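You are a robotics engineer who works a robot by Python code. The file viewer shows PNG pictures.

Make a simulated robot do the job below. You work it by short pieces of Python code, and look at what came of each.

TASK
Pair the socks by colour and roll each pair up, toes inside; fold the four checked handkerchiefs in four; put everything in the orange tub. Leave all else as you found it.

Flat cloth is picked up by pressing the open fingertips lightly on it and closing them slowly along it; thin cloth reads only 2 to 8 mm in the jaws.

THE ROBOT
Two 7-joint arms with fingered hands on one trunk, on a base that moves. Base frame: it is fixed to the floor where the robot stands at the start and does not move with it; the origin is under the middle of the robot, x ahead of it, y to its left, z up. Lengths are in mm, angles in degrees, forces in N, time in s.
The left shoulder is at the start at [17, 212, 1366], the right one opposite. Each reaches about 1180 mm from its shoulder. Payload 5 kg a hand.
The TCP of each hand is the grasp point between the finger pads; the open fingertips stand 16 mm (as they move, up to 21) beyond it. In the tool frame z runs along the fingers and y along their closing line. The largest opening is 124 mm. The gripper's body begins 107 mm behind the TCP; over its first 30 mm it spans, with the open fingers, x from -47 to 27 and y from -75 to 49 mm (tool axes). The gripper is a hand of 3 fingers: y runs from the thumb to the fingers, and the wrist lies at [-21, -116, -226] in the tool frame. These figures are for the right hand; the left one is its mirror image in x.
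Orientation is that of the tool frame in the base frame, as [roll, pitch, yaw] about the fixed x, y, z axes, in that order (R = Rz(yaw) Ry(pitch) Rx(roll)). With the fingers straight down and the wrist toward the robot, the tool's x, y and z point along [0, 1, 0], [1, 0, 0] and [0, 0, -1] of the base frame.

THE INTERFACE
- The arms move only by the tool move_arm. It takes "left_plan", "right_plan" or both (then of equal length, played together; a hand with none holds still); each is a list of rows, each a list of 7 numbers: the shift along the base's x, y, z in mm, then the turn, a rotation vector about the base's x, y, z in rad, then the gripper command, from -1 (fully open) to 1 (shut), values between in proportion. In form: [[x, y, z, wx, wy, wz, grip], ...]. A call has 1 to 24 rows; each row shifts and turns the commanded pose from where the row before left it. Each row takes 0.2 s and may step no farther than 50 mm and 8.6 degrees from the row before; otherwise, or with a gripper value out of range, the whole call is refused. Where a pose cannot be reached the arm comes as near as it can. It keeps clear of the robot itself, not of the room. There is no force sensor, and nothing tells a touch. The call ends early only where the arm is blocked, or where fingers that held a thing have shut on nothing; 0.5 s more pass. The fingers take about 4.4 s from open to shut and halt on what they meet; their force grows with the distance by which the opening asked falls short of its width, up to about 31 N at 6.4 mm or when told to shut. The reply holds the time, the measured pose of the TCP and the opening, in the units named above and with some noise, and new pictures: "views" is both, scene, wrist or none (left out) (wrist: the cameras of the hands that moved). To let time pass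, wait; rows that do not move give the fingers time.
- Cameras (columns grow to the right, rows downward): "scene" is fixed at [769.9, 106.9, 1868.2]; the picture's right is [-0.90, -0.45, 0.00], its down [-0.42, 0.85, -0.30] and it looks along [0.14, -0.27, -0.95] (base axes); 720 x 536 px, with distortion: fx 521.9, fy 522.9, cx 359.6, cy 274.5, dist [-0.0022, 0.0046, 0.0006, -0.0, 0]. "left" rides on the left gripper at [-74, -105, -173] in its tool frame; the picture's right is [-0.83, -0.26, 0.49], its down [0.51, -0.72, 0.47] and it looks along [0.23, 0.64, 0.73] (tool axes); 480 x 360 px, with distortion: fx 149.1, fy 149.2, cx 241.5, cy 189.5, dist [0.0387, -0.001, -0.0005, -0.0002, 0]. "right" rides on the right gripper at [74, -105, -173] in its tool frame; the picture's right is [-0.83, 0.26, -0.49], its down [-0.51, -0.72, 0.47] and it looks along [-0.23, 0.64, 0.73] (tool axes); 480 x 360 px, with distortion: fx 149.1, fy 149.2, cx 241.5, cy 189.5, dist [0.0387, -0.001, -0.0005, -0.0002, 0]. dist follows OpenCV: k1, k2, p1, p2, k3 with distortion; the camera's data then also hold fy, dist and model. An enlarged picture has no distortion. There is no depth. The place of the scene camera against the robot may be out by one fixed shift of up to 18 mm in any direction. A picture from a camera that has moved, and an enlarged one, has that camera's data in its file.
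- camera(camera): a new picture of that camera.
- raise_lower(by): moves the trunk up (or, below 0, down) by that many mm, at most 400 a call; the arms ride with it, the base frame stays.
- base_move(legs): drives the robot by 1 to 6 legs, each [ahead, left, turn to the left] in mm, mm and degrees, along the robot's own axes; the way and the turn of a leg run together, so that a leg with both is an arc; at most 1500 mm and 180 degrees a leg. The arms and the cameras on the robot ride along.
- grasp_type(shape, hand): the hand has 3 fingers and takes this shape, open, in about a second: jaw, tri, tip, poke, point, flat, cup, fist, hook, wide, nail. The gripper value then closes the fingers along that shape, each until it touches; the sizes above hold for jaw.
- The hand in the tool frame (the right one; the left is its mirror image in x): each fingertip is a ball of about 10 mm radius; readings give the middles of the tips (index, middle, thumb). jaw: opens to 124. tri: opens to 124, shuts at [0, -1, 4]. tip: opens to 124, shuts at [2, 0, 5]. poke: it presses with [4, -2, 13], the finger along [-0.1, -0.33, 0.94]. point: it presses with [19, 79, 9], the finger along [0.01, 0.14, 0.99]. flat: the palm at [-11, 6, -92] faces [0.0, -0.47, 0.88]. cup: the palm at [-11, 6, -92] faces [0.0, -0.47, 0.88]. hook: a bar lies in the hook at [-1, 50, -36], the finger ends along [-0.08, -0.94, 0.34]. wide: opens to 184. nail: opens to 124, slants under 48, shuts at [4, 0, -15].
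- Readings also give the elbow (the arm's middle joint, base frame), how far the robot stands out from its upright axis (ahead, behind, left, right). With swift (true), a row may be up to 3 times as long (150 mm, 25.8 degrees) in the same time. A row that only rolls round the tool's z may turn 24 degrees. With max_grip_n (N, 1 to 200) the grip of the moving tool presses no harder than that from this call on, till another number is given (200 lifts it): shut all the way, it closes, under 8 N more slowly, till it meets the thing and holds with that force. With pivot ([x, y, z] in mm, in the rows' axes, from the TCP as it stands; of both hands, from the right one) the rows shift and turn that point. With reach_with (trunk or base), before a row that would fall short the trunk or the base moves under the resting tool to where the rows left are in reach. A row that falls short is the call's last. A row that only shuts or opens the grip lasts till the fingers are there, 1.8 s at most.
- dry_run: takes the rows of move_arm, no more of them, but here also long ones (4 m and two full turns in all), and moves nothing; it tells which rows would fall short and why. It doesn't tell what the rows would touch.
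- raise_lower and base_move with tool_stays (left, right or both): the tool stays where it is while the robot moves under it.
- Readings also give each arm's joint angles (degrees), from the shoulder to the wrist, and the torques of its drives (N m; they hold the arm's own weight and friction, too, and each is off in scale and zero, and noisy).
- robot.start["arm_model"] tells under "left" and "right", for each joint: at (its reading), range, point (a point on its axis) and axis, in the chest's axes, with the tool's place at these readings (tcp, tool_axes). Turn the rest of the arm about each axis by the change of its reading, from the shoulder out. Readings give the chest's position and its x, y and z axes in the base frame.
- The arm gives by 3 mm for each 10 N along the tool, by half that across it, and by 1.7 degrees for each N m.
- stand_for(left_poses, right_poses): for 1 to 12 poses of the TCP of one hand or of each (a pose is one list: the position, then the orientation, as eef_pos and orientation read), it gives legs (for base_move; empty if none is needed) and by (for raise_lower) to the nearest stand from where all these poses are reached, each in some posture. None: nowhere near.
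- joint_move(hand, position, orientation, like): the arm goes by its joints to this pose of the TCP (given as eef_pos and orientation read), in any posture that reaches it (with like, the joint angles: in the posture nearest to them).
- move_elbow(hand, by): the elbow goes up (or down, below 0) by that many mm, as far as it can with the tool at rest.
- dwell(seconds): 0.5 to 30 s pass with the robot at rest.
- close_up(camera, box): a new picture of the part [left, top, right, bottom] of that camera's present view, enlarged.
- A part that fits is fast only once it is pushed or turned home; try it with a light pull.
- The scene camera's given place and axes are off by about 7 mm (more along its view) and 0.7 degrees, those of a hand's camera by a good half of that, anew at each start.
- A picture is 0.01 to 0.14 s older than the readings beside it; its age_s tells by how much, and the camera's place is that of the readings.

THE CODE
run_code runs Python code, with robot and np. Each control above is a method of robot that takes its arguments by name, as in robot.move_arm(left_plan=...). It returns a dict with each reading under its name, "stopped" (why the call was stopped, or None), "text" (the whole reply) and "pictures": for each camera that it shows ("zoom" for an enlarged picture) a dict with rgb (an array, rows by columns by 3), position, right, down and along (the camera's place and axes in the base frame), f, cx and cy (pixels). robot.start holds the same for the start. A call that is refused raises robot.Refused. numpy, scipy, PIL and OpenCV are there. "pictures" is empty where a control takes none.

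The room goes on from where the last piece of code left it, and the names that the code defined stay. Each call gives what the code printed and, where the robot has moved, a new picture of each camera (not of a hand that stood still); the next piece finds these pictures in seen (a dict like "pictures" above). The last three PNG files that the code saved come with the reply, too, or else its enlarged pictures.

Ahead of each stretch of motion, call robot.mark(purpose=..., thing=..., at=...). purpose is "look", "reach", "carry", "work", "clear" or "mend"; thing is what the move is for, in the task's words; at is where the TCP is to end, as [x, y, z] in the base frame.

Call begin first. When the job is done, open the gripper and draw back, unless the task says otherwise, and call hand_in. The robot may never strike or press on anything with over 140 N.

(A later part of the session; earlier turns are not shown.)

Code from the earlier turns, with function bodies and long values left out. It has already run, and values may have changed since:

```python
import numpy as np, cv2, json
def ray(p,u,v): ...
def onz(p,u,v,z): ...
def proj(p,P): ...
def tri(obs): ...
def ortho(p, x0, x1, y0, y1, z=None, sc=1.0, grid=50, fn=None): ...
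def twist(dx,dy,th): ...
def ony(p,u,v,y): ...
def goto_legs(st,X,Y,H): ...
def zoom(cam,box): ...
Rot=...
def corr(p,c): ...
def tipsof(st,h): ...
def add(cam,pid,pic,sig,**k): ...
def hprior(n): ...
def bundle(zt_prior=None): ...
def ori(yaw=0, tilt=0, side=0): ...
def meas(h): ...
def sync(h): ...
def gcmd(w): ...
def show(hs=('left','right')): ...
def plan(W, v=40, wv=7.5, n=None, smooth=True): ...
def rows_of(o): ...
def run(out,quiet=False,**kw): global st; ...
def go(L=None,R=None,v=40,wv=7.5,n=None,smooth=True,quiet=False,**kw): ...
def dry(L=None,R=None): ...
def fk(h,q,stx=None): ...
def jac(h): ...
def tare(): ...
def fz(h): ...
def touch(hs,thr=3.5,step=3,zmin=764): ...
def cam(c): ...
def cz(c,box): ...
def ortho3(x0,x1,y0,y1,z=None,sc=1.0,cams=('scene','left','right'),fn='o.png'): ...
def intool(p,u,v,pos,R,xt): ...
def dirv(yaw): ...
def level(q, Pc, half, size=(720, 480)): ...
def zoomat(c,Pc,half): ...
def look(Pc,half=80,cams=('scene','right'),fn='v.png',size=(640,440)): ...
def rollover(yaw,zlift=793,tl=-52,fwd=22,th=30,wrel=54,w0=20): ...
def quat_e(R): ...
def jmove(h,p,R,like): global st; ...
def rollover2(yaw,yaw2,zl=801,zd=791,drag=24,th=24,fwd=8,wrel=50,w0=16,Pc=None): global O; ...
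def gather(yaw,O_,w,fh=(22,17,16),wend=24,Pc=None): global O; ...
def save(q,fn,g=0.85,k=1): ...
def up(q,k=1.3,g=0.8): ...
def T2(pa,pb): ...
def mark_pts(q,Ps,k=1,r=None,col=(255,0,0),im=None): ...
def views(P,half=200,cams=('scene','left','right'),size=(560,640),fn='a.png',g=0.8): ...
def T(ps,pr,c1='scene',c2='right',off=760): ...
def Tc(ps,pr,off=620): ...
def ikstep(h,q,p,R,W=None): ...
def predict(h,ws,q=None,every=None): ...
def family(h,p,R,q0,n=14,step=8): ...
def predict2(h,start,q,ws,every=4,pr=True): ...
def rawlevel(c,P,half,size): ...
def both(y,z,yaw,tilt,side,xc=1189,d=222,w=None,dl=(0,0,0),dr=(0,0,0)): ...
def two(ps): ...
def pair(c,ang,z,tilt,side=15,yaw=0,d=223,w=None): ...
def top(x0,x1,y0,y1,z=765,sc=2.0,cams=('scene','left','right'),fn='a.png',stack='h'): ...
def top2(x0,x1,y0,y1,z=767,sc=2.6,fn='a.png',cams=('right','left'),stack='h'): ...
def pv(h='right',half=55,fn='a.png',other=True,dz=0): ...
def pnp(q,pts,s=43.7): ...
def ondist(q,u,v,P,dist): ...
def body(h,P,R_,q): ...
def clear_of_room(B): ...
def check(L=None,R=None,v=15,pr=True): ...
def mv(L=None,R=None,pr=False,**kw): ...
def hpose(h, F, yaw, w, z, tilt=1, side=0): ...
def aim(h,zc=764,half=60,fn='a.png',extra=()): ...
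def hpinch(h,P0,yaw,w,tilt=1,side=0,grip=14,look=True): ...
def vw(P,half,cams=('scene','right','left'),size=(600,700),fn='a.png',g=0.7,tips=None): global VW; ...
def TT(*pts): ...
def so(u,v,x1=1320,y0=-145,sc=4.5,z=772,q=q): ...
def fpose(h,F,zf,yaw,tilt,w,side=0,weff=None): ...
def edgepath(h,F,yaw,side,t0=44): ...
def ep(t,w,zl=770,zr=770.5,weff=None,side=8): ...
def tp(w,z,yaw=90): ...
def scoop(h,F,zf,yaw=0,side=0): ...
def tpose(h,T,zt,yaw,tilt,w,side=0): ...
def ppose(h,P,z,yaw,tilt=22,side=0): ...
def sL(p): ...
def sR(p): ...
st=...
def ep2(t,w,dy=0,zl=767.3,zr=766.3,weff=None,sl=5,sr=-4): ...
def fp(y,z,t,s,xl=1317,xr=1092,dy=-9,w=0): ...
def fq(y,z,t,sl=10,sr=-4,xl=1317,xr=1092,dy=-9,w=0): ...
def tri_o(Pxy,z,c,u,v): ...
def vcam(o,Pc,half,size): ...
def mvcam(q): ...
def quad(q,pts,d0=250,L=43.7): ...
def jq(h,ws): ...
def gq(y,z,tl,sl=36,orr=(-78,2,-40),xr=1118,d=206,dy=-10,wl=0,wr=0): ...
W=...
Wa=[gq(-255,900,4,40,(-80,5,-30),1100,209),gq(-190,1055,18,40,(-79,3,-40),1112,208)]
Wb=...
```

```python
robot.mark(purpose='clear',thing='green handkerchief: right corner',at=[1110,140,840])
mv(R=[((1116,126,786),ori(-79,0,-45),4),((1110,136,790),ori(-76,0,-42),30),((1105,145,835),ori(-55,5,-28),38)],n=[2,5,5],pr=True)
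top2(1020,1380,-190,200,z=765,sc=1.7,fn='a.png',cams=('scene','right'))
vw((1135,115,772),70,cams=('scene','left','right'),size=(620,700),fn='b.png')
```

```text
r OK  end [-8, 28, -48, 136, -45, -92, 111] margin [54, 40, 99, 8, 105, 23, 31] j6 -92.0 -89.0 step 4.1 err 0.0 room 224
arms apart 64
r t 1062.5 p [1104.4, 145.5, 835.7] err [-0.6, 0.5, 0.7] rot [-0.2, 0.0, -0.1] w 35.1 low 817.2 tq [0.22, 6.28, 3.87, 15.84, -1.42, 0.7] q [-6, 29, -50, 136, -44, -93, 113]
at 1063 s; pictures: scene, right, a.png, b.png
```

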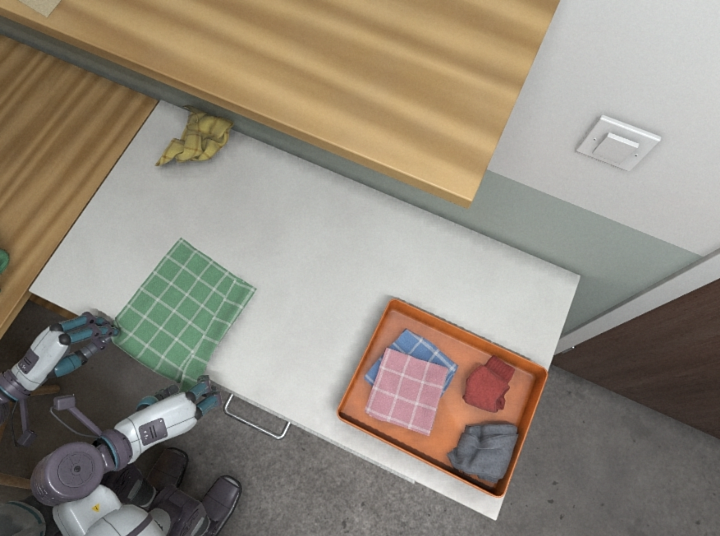

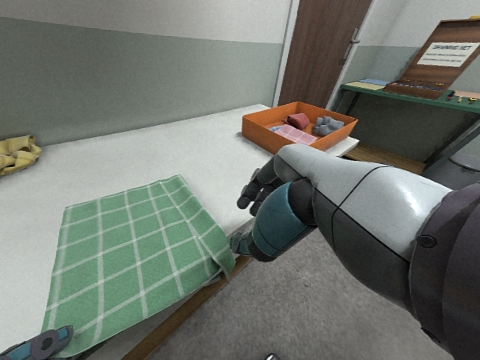

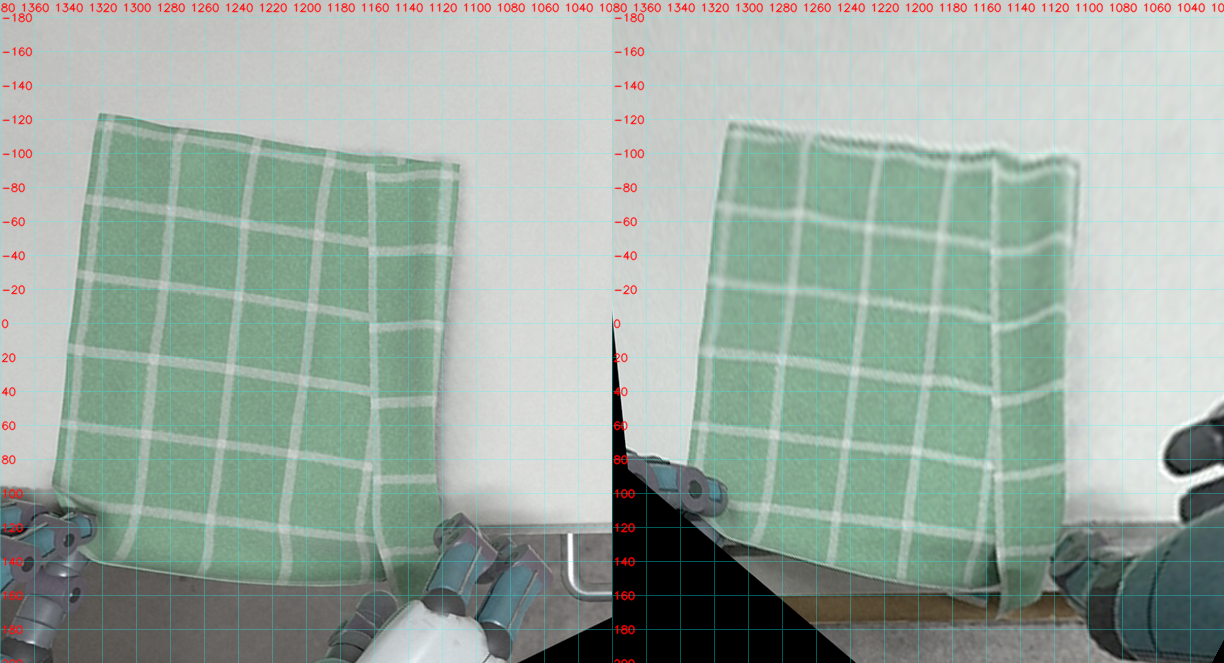

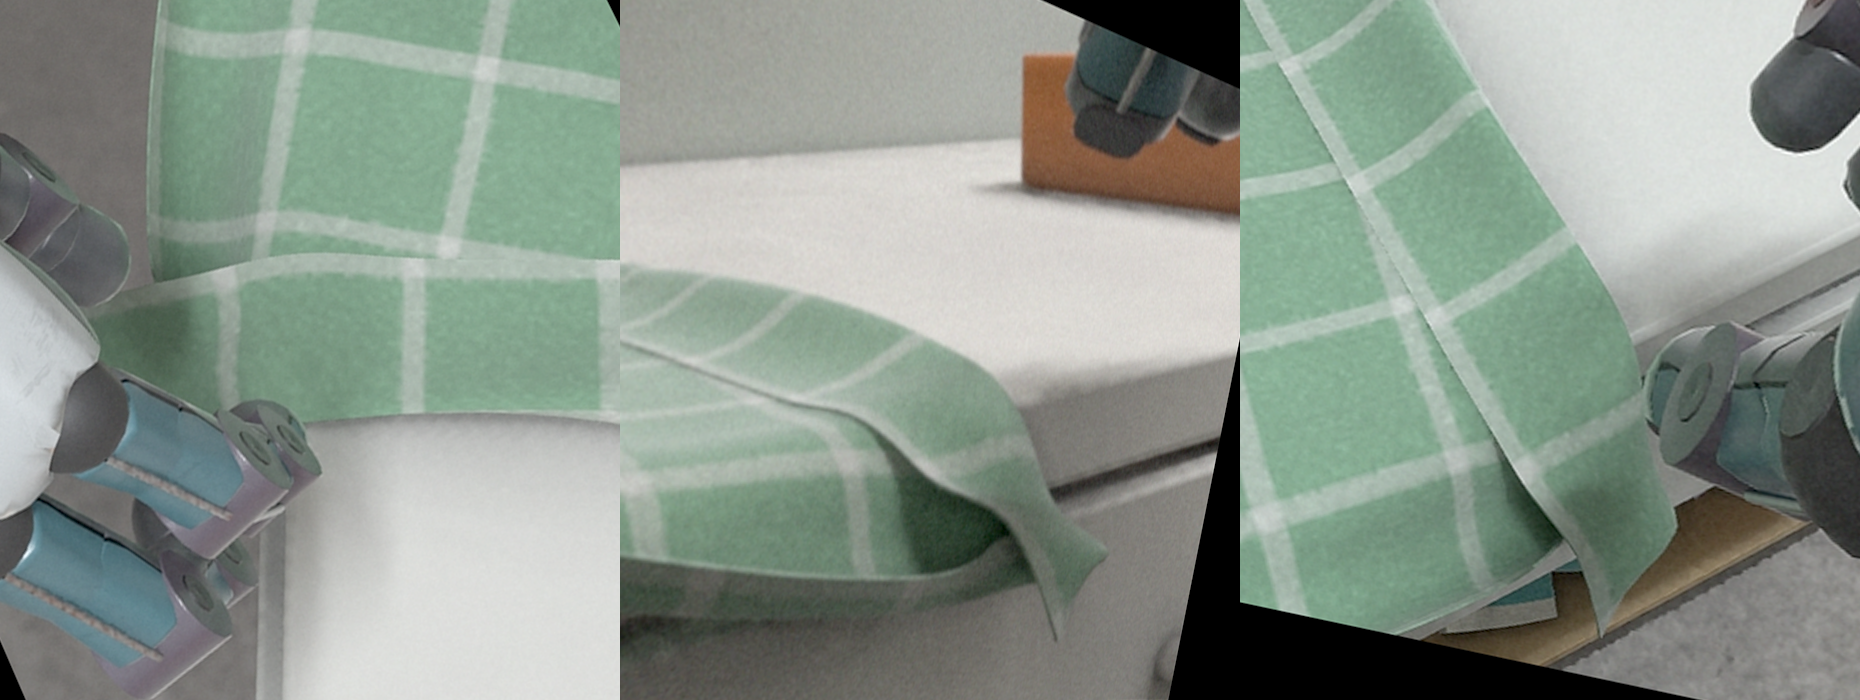

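```python
print('K',TT((1058,642),(1601,637)),'fold end',TT((1108,552),(1677,525)),'C st1',TT((935,470),(1520,475)),TT((228,277),(1520,475)),'C st2',TT((412,260),(1435,322)), 'main st',TT((262,235),(1462,462)))
def orr(t,phi,yaw=0): return ori(yaw,t,0)*Rot.from_euler('z',phi,degrees=True)
for phi in (-135,135): print(phi,orr(60,phi).apply([0,-1,0]).round(2))
```

```text
K ([1147.8, 168.5, 724.8], [1.1, 1.1]) fold end ([1119.1, 154.5, 731.8], [1.4, 1.4]) C st1 ([1150.2, 132.6, 751.8], [1.6, 1.6]) ([1153.9, 135.2, 764.1], [0.9, 0.9]) C st2 ([1156.2, 94.1, 770.9], [2.1, 2.1]) main st ([1164.0, 127.5, 765.9], [0.5, 0.5])
-135 [-0.71 -0.35  0.61]
135 [ 0.71 -0.35  0.61]
at 1063 s; pictures: none, as the robot has not moved
```

```python
for t,phi,yaw in [(70,-150,0),(70,-135,0),(80,-150,0),(60,-150,0),(70,-150,20),(70,-150,-20)]:
    Wp=[((1110,160,850),orr(40,0,-15),30),((1125,185,810),orr(t-10,phi/2,yaw/2),30),((1138,205,745),orr(t,phi,yaw),30),((1138,168,742),orr(t,phi,yaw),30)]
    Wq=[((1128,165,795),orr(t,phi*.75,yaw*.75),0),((1105,160,815),orr(t-8,phi*.4,yaw*.4),0),((1088,150,805),orr(50,0,0),0)]
    print(t,phi,yaw); check(R=Wp); check(R=Wp+Wq)
```

```text
70 -150 0
r OK  end [37, 45, -103, 127, -22, -68, -53] margin [60, 52, 43, 8, 84, 22, 59] j6 -93.0 -44.0 step 5.8 err 0.0 room 210
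arms apart 63
r OK  end [4, 46, -74, 121, -84, -77, 105] margin [60, 52, 43, 8, 74, 22, 59] j6 -93.0 -43.0 step 5.8 err 0.0 room 210
arms apart 63
70 -135 0
r OK  end [33, 48, -99, 126, -32, -57, -39] margin [60, 52, 47, 8, 81, 22, 59] j6 -93.0 -45.0 step 5.3 err 0.0 room 222
arms apart 63
r OK  end [4, 46, -74, 121, -84, -77, 105] margin [60, 52, 47, 8, 72, 22, 59] j6 -93.0 -42.0 step 5.9 err 0.0 room 222
arms apart 63
80 -150 0
r OK  end [25, 45, -94, 124, -38, -65, -56] margin [60, 52, 51, 8, 73, 22, 59] j6 -93.0 -46.0 step 6.0 err 0.0 room 240
arms apart 60
r OK  end [6, 47, -76, 121, -84, -78, 105] margin [60, 52, 51, 8, 63, 22, 59] j6 -93.0 -44.0 step 6.0 err 0.0 room 240
arms apart 60
60 -150 0
r OK  end [49, 44, -110, 129, -7, -67, -49] margin [60, 52, 36, 8, 89, 22, 59] j6 -93.0 -43.0 step 5.4 err 0.0 room 190
arms apart 64
r OK  end [3, 46, -72, 121, -85, -76, 105] margin [60, 52, 36, 8, 79, 22, 59] j6 -93.0 -42.0 step 5.4 err 0.0 room 190
arms apart 64
70 -150 20
r OK  end [51, 50, -116, 128, -20, -51, -60] margin [60, 52, 30, 8, 80, 22, 59] j6 -93.0 -31.0 step 6.1 err 0.0 room 195
arms apart 63
r OK  end [2, 46, -71, 121, -85, -76, 105] margin [60, 52, 30, 8, 68, 22, 59] j6 -93.0 -27.0 step 6.8 err 0.0 room 195
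arms apart 63
70 -150 -20
r OK  end [28, 37, -93, 125, -24, -83, -46] margin [60, 52, 52, 8, 86, 22, 59] j6 -93.0 -56.0 step 5.6 err 0.0 room 229
arms apart 62
r OK  end [5, 47, -75, 121, -84, -78, 105] margin [60, 52, 52, 8, 77, 22, 59] j6 -93.0 -56.0 step 5.6 err 0.0 room 229
arms apart 62
at 1063 s; pictures: none, as the robot has not moved
```

```python
robot.mark(purpose='reach',thing='green handkerchief: the folded-over corner',at=[1139,166,748])
Wp=[((1110,162,850),orr(40,0,-15),38),((1125,192,810),orr(62,-75),38),((1138,208,742),orr(72,-150),38),((1138,190,731),orr(72,-150),38)]
mv(R=Wp,v=35,wv=8.3,pr=True)
print(tipsof(st,'right').round(1))
vw((1138,165,738),60,cams=('scene','left','right'),size=(620,700),fn='b.png',tips='right')
```

```text
r OK  end [32, 45, -101, 126, -29, -68, -53] margin [60, 52, 45, 8, 81, 22, 59] j6 -93.0 -45.0 step 6.0 err 0.0 room 228
arms apart 62
r t 1070.0 p [1137.1, 190.7, 731.8] err [-0.9, 0.7, 0.8] rot [0.2, 0.1, 0.1] w 35.3 low 691.9 tq [10.17, 11.92, 6.24, 14.92, -0.77, 0.08] q [32, 45, -101, 126, -28, -68, -53]
[[1144.1  195.6  701.9]
 [1164.8  191.9  713.2]
 [1123.5  179.   755.3]]
at 1070 s; pictures: scene, right, b.png
```

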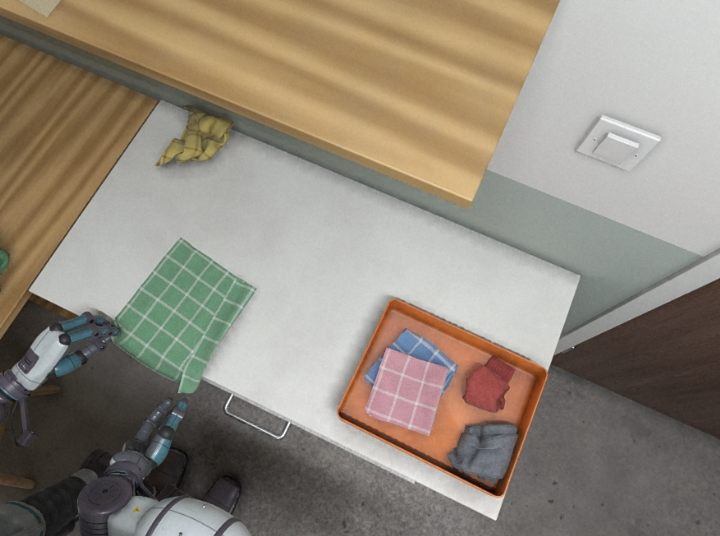

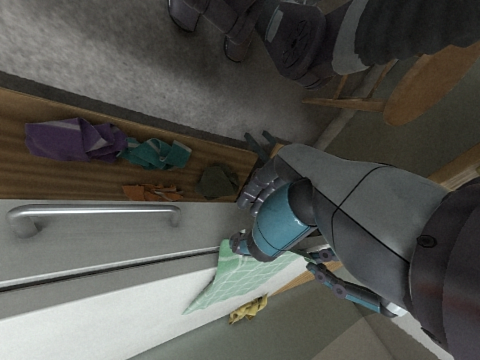

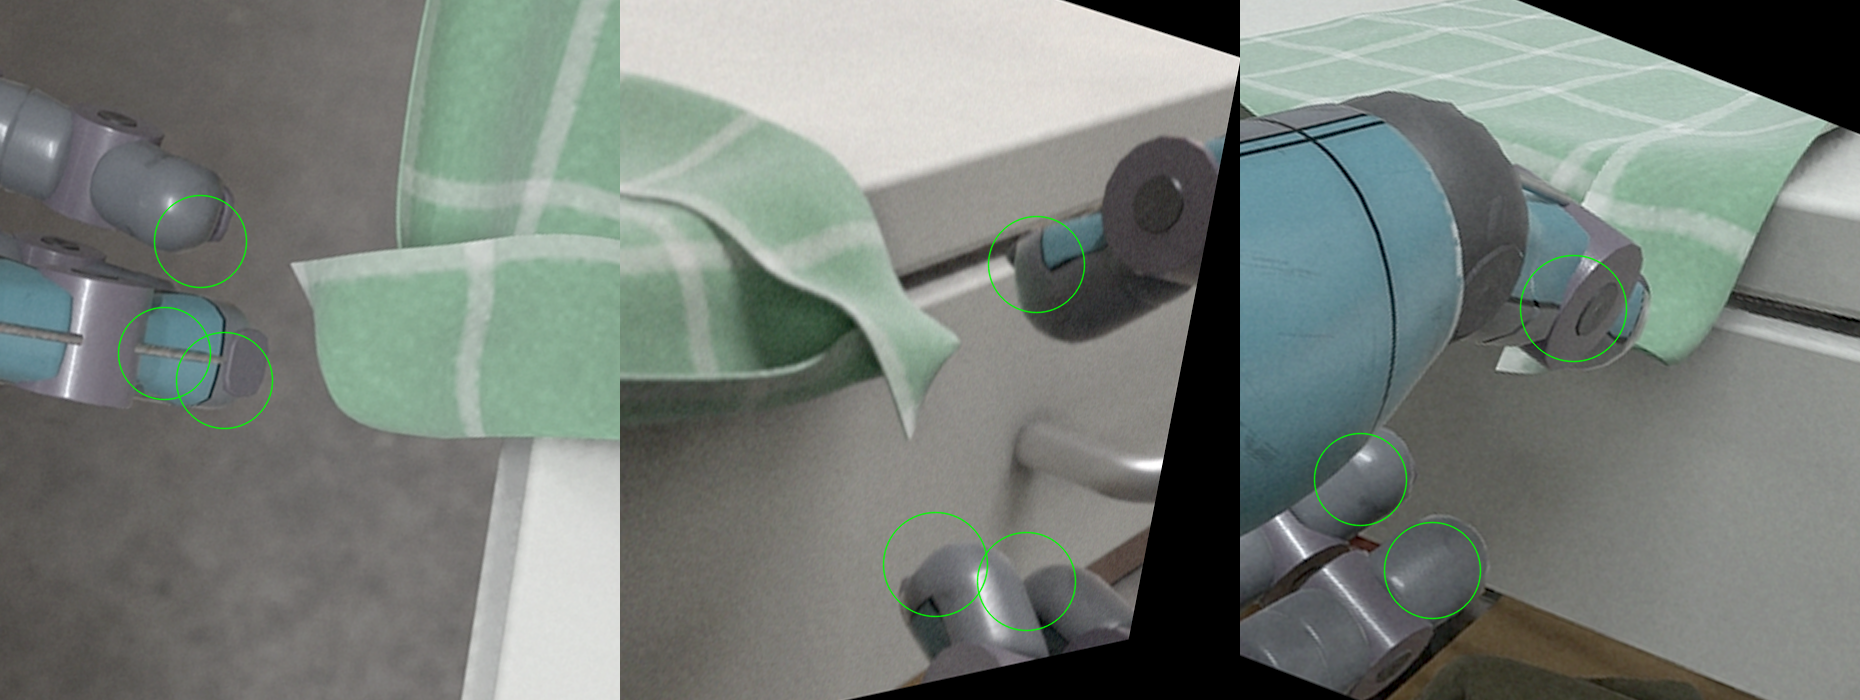

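```python
K_=np.array(TT((290,265),(909,440))[0]); M_=np.array(TT((178,205),(965,592))[0]); T_=np.array(TT((222,350),(1062,290))[0])
print(K_,TT((290,265),(1496,372)),M_,T_, 'fold',TT((345,415),(958,345)),'Cst1',TT((480,243),(780,272)),'low edge',TT((400,245),(860,322)))
tp_=tipsof(st,'right'); off=((M_-tp_[1])+(T_-tp_[2]))/2; print(off,K_-off)
```

```text
[1156.2  174.1  728.7] ([1152.2, 170.2, 732.9], [4.2, 4.2]) [1169.6  199.7  713.8] [1127.8  183.8  753.2] fold ([1125.9, 158.1, 733.8], [2.4, 2.4]) Cst1 ([1157.1, 138.3, 753.2], [3.8, 3.8]) low edge ([1154.9, 155.2, 747.2], [5.7, 5.7])
[ 4.56455246  6.25520467 -0.72091352] [1151.63544754  167.84479533  729.42091352]
at 1070 s; pictures: none, as the robot has not moved
```

```python
Ro=orr(72,-150)
mv(R=[((1137,168,733),Ro,38),((1137,165.5,741),Ro,17)],n=[3,5],max_grip_n=15)
print(tipsof(st,'right').round(1))
vw((1138,165,742),55,cams=('scene','left','right'),size=(620,700),fn='b.png')
```

```text
r t 1072.4 p [1136.1, 165.7, 742.4] err [-0.9, 0.2, 1.4] rot [0.3, 0.0, 0.2] w 19.8 low 711.8 tq [10.71, 11.86, 6.23, 14.53, -0.84, 0.15] q [34, 45, -100, 127, -25, -67, -55]
[[1136.9  166.7  721.8]
 [1159.3  163.5  731.4]
 [1125.9  157.7  757.2]]
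at 1073 s; pictures: scene, right, b.png
```

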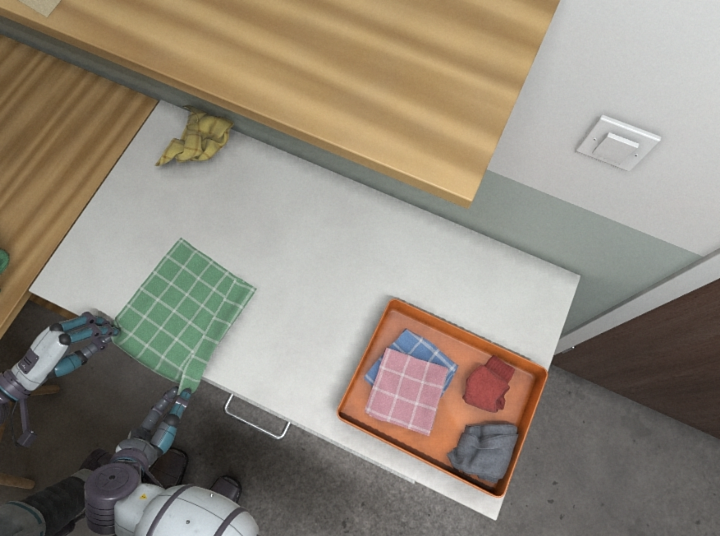

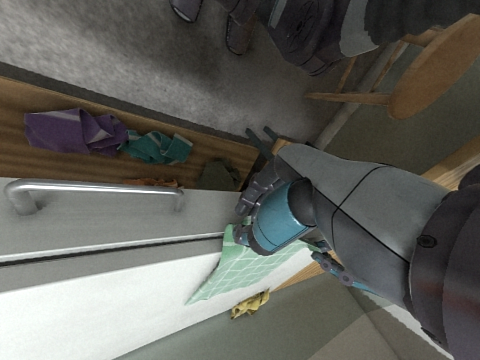

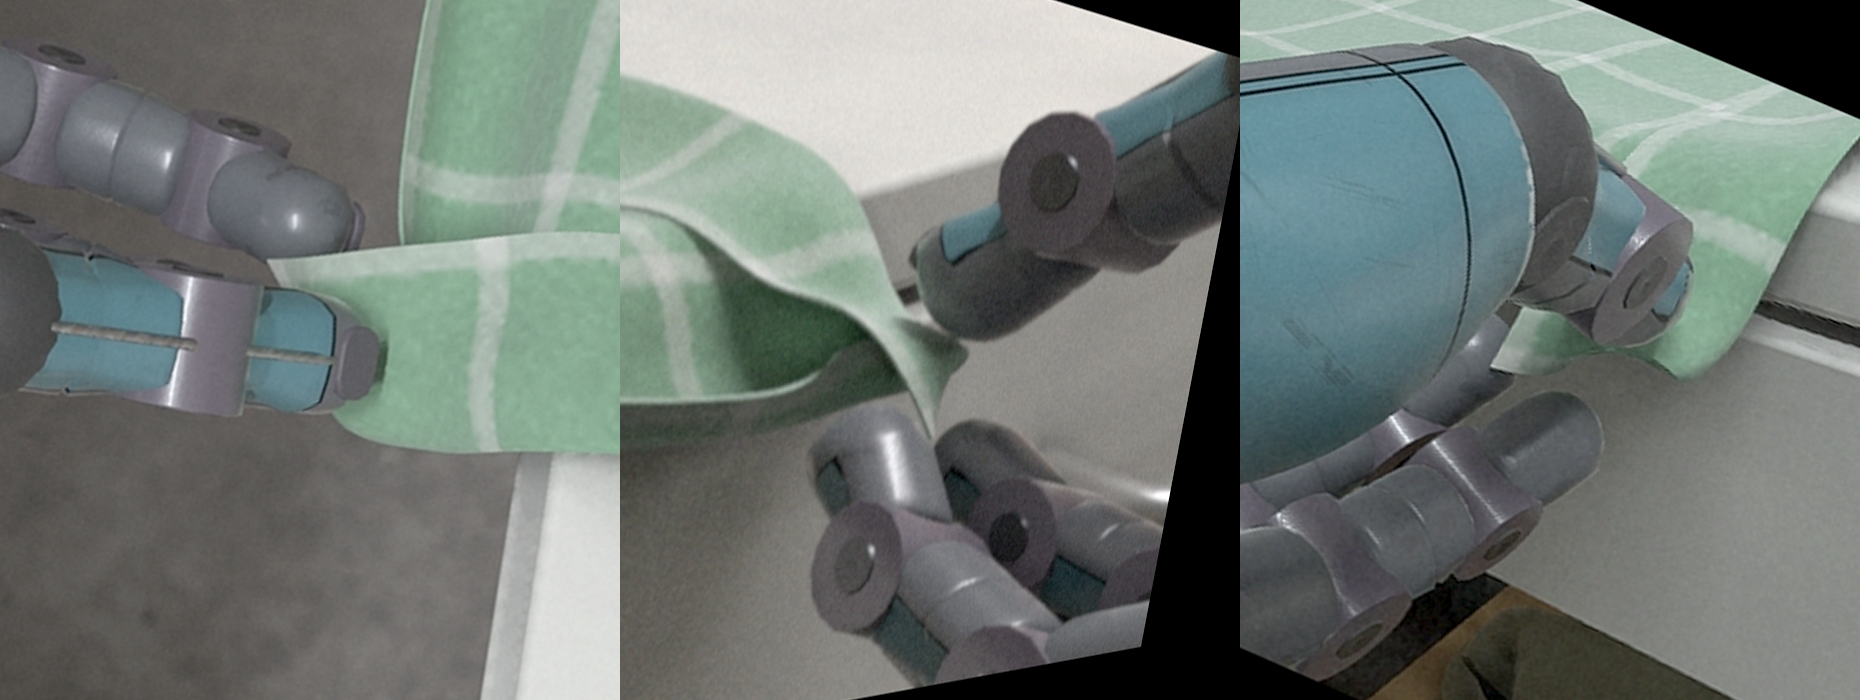

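```python
mv(R=[((1140,161.5,743),Ro,14),((1140,161.5,746),Ro,0)],n=[2,4],max_grip_n=15)
print(tipsof(st,'right').round(1))
vw((1138,160,745),55,cams=('scene','left','right'),size=(620,700),fn='b.png')
```

```text
r t 1074.6 p [1139.2, 162.1, 747.0] err [-0.8, 0.6, 1.0] rot [0.3, 0.0, 0.2] w 6.7 low 723.1 tq [11.67, 11.74, 6.43, 14.49, -0.81, 0.15] q [34, 45, -100, 127, -24, -68, -55]
[[1136.   162.   733.1]
 [1157.3  158.7  746.7]
 [1136.9  158.3  752.7]]
at 1075 s; pictures: scene, right, b.png
```

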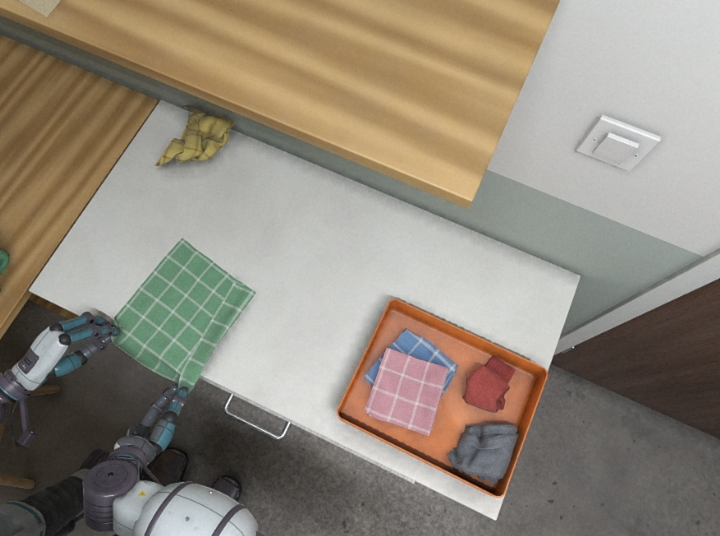

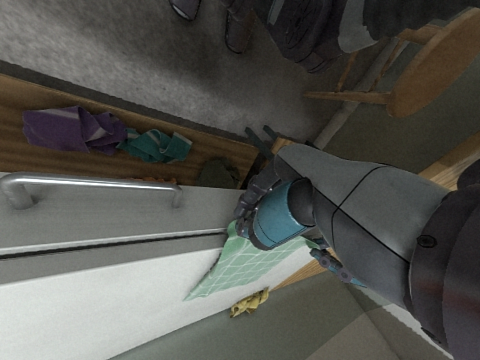

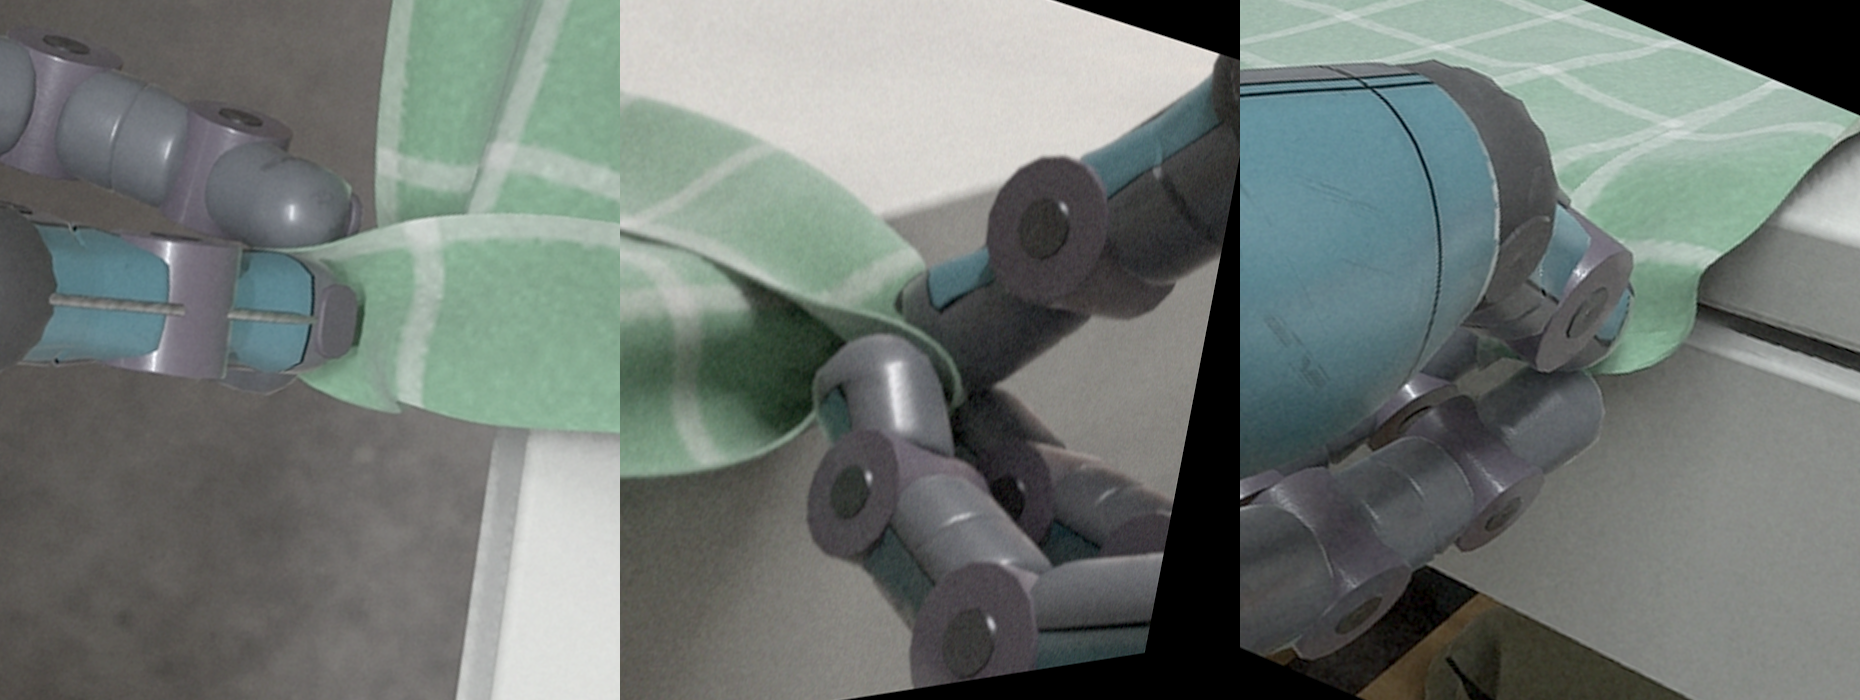

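```python
robot.mark(purpose='work',thing='green handkerchief: open the folded-over strip',at=[1092,140,800])
mv(R=[((1136,158,785),orr(70,-130),0),((1122,150,812),orr(64,-80),0),((1104,143,812),orr(56,-30),0),((1096,138,802),orr(50,0),0)],v=25,wv=8,pr=True)
top2(1020,1380,-190,200,z=765,sc=2.2,fn='a.png',cams=('scene',))
vw((1110,125,790),70,cams=('scene','left','right'),size=(620,700),fn='b.png')
```

```text
r OK  end [0, 44, -67, 120, -86, -72, 104] margin [66, 67, 47, 12, 73, 43, 68] j6 -72.0 -39.0 step 6.4 err 0.0 room 225
arms apart 97
r t 1079.4 p [1094.5, 138.2, 803.4] err [-1.5, 0.2, 1.4] rot [-0.1, -0.3, 0.2] w 3.1 low 786.8 tq [1.36, 12.91, 4.57, 15.37, -1.55, -0.58] q [0, 44, -67, 120, -86, -72, 104]
at 1079 s; pictures: scene, right, a.png, b.png
```

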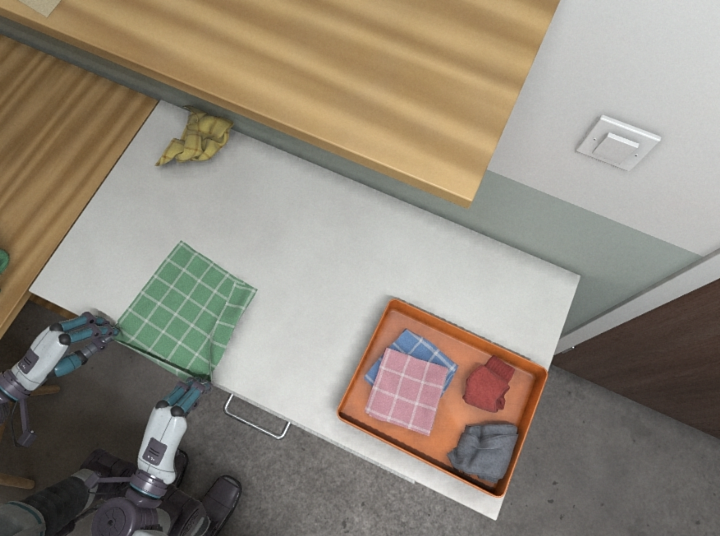

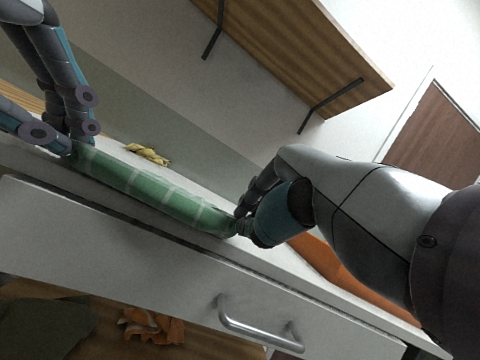

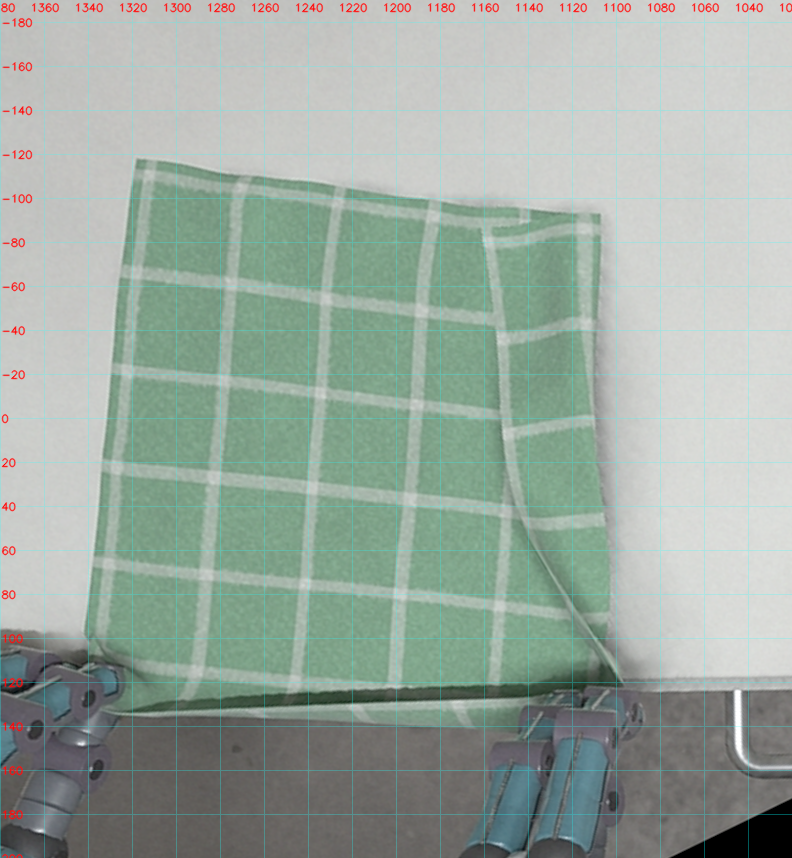

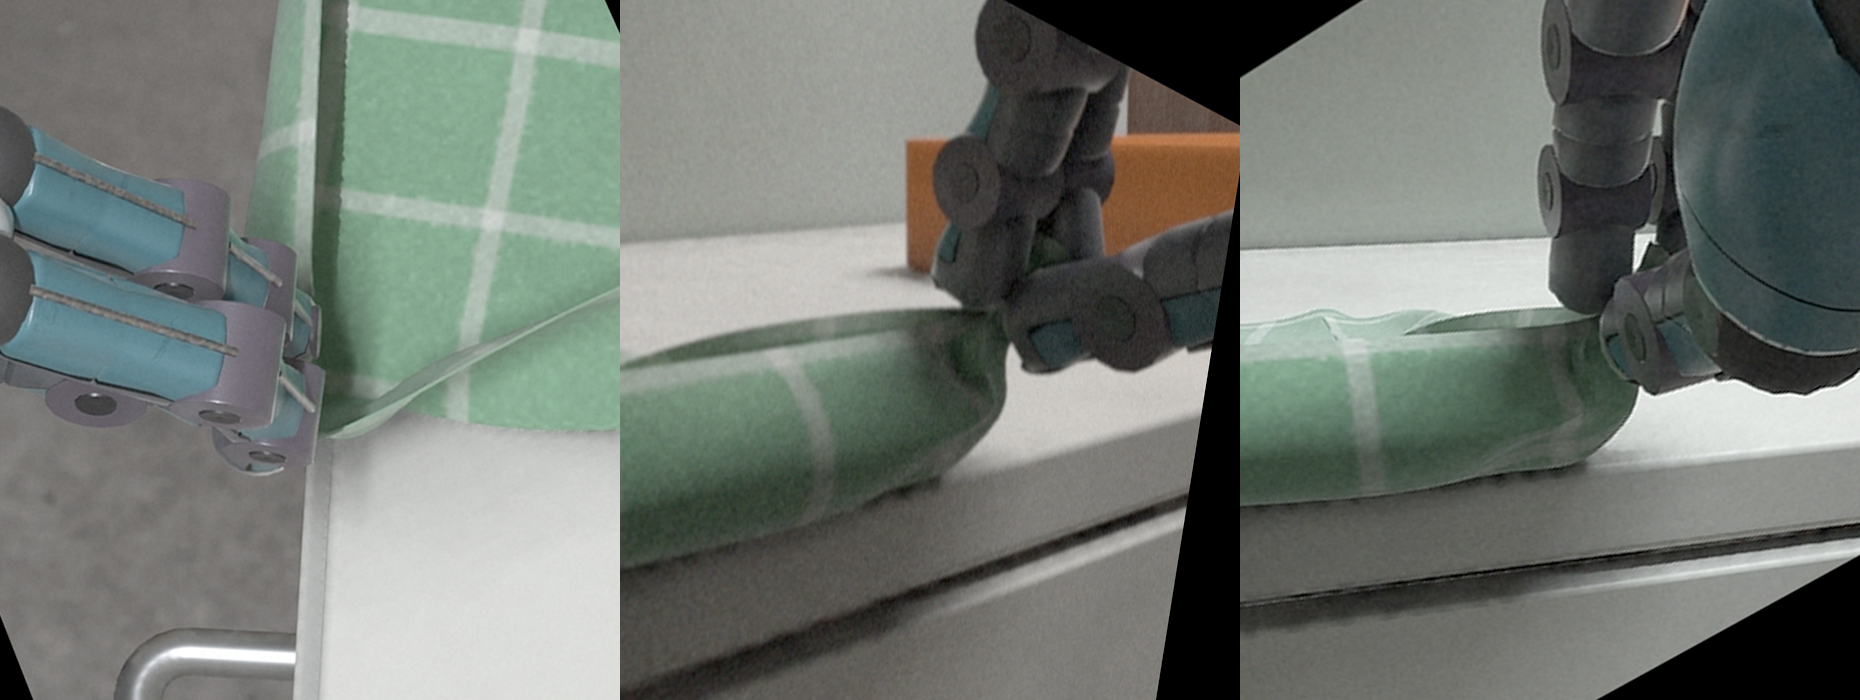

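```python
robot.mark(purpose='work',thing='green handkerchief: hang it flat and draw it onto the table',at=[1324,-140,806])
KW=dict(xl=1324,xr=1091)
W=two([fq(155,850,48,14,-2,**KW),fq(172,922,47,10,-4,**KW),fq(178,850,44,10,-4,**KW),fq(170,805,40,10,-4,**KW)])
mv(**W,v=30,pr=True)
vw((1205,140,700),190,cams=('scene','left','right'),size=(620,800),fn='b.png')
```

```text
l OK  end [-10, 52, -56, 127, -79, -58, 110] margin [53, 75, 90, 4, 73, 53, 40] j6 -62.0 -51.0 step 3.2 err 0.0001 room 485
r OK  end [-1, 48, -67, 127, -74, -69, 101] margin [64, 67, 80, 4, 79, 43, 68] j6 -72.0 -69.0 step 2.8 err 0.0001 room 250
arms apart 79 tcp dist 232..233 end 233
l t 1082.1 p [1323.9, 170.0, 807.0] err [-0.1, -1.5, 2.0] rot [0.1, 0.6, 0.1] w 0.0 low 791.4 tq [0.16, 14.56, 3.49, 13.85, -1.77, -0.45] q [-10, 52, -56, 128, -79, -57, 111]
r t 1082.1 p [1089.5, 160.6, 807.3] err [-1.5, -0.4, 1.3] rot [-0.5, 0.0, -0.1] w 3.1 low 791.2 tq [0.06, 14.65, 3.62, 15.66, -1.43, -0.18] q [-1, 48, -67, 127, -75, -69, 101]
at 1083 s; pictures: scene, right, left, b.png
```

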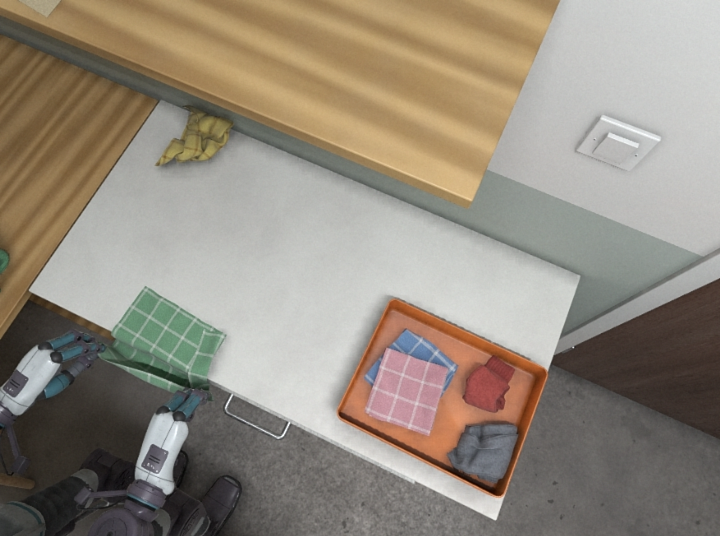

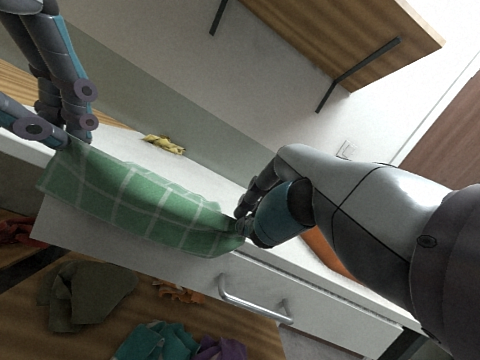

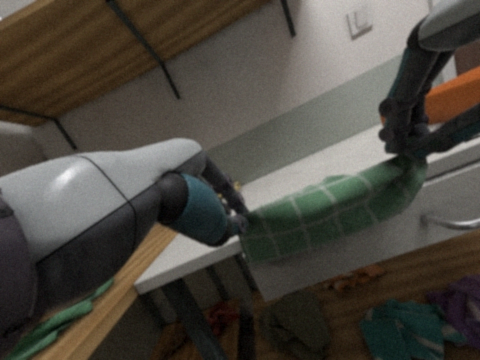

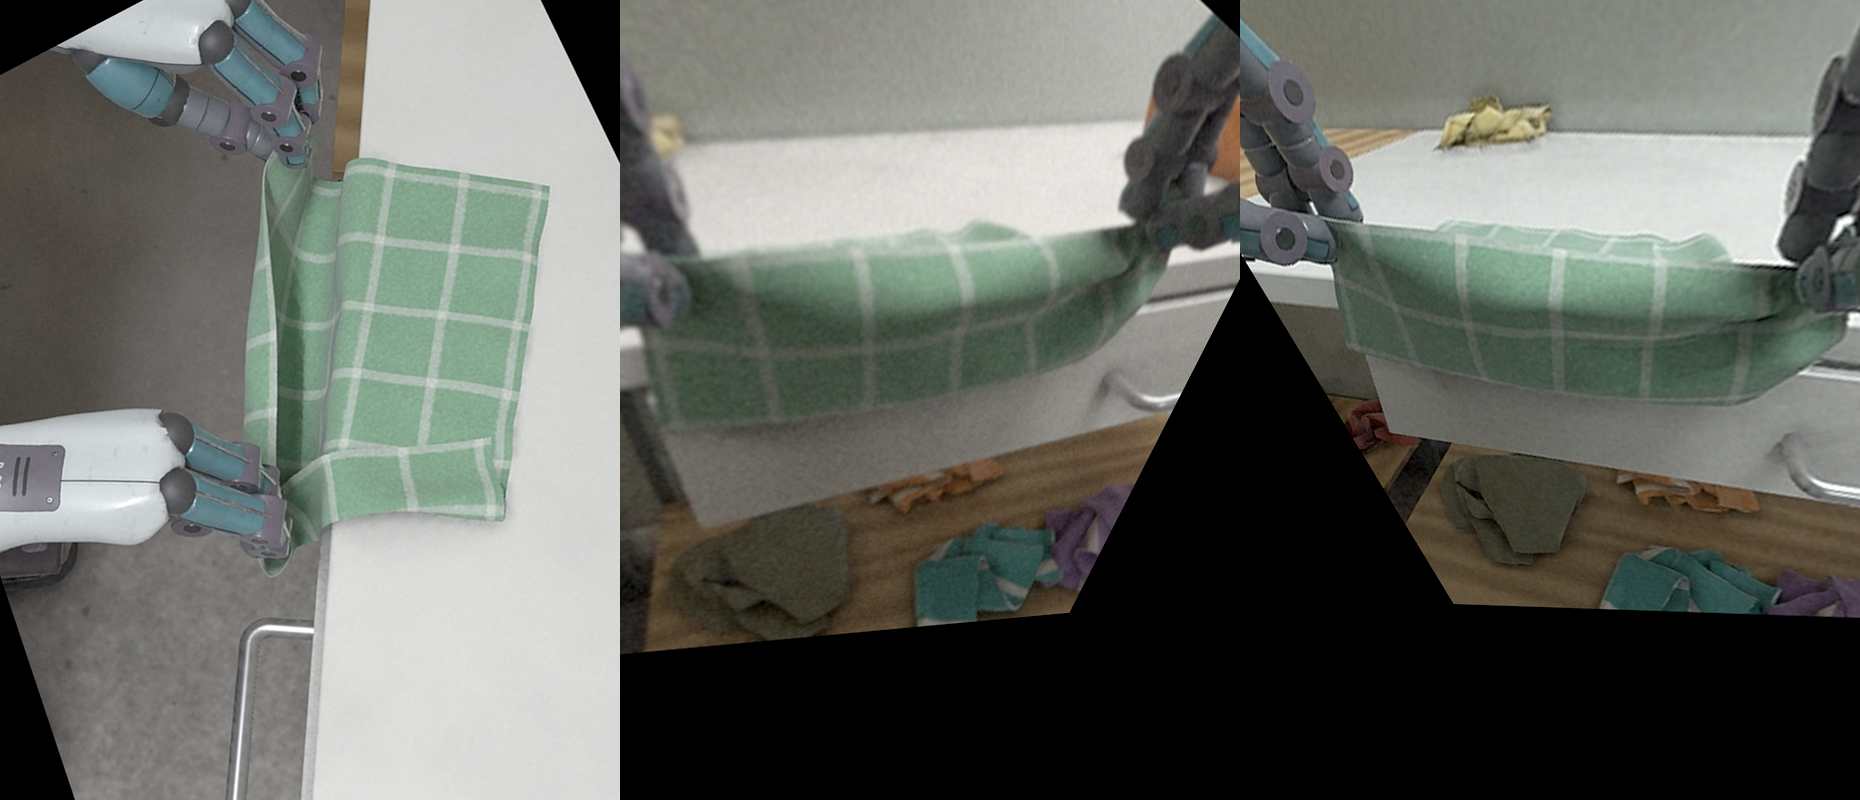

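```python
for tt in (10,20,30):
    W=two([fq(110,890,38,12,-4,**KW),fq(10,975,(38+tt)/2,12,-6,**KW),fq(-90,1052,tt,12,-8,**KW)])
    print(tt,check(**W))
```

```text
l BAD end [43, 50, -43, 135, 27, -79, 65] margin [56, 73, 91, 0, 85, 36, 62] j6 -79.0 -56.0 step 5.6 err 0.0 room 174
r BAD end [44, 43, -43, 133, 22, -87, 61] margin [65, 66, 80, 1, 90, 28, 71] j6 -87.0 -68.0 step 5.1 err 0.0001 room 163
arms apart 79 tcp dist 233..233 end 233
10 False
l BAD end [38, 52, -44, 138, 13, -72, 68] margin [56, 75, 91, 0, 85, 43, 62] j6 -72.0 -56.0 step 4.6 err 0.0 room 180
r BAD end [40, 45, -45, 136, 10, -80, 64] margin [65, 68, 80, 1, 90, 35, 71] j6 -80.0 -68.0 step 4.1 err 0.0001 room 172
arms apart 79 tcp dist 233..233 end 233
20 False
l BAD end [33, 53, -45, 139, -2, -65, 72] margin [56, 75, 91, 1, 85, 50, 62] j6 -65.0 -56.0 step 3.6 err 0.0 room 180
r BAD end [36, 47, -48, 138, -5, -73, 68] margin [65, 70, 80, 2, 90, 42, 71] j6 -73.0 -68.0 step 3.2 err 0.0001 room 172
arms apart 79 tcp dist 233..233 end 233
30 False
at 1083 s; pictures: none, as the robot has not moved
```

```python
W=two([fq(100,872,38,12,-4,**KW),fq(-15,955,30,12,-6,**KW),fq(-115,1050,22,12,-8,**KW)])
if check(**W):
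    mv(**W,v=30)
    vw((1205,-115,920),190,cams=('scene','left','right'),size=(620,800),fn='b.png')
```

```text
l OK  end [40, 51, -45, 135, 11, -69, 68] margin [56, 74, 91, 5, 85, 46, 62] j6 -69.0 -55.0 step 4.0 err 0.0 room 153
r OK  end [42, 45, -47, 133, 8, -77, 65] margin [65, 68, 80, 6, 90, 38, 71] j6 -77.0 -68.0 step 3.6 err 0.0001 room 146
arms apart 79 tcp dist 233..233 end 233
l t 1086.4 p [1323.7, -116.0, 1049.4] err [-0.3, -2.5, -0.6] rot [-0.2, 0.7, 0.3] w 0.0 low 1034.6 tq [24.02, 14.37, 15.88, 8.68, -1.79, 1.18] q [40, 51, -46, 134, 11, -68, 69]
r t 1086.4 p [1089.7, -125.3, 1050.6] err [-1.3, -1.3, -0.4] rot [-0.2, -0.2, 0.1] w 2.9 low 1035.9 tq [24.01, 12.29, 14.06, 9.41, -1.15, 1.15] q [42, 46, -47, 133, 8, -76, 65]
at 1089 s; pictures: scene, right, left, b.png
```

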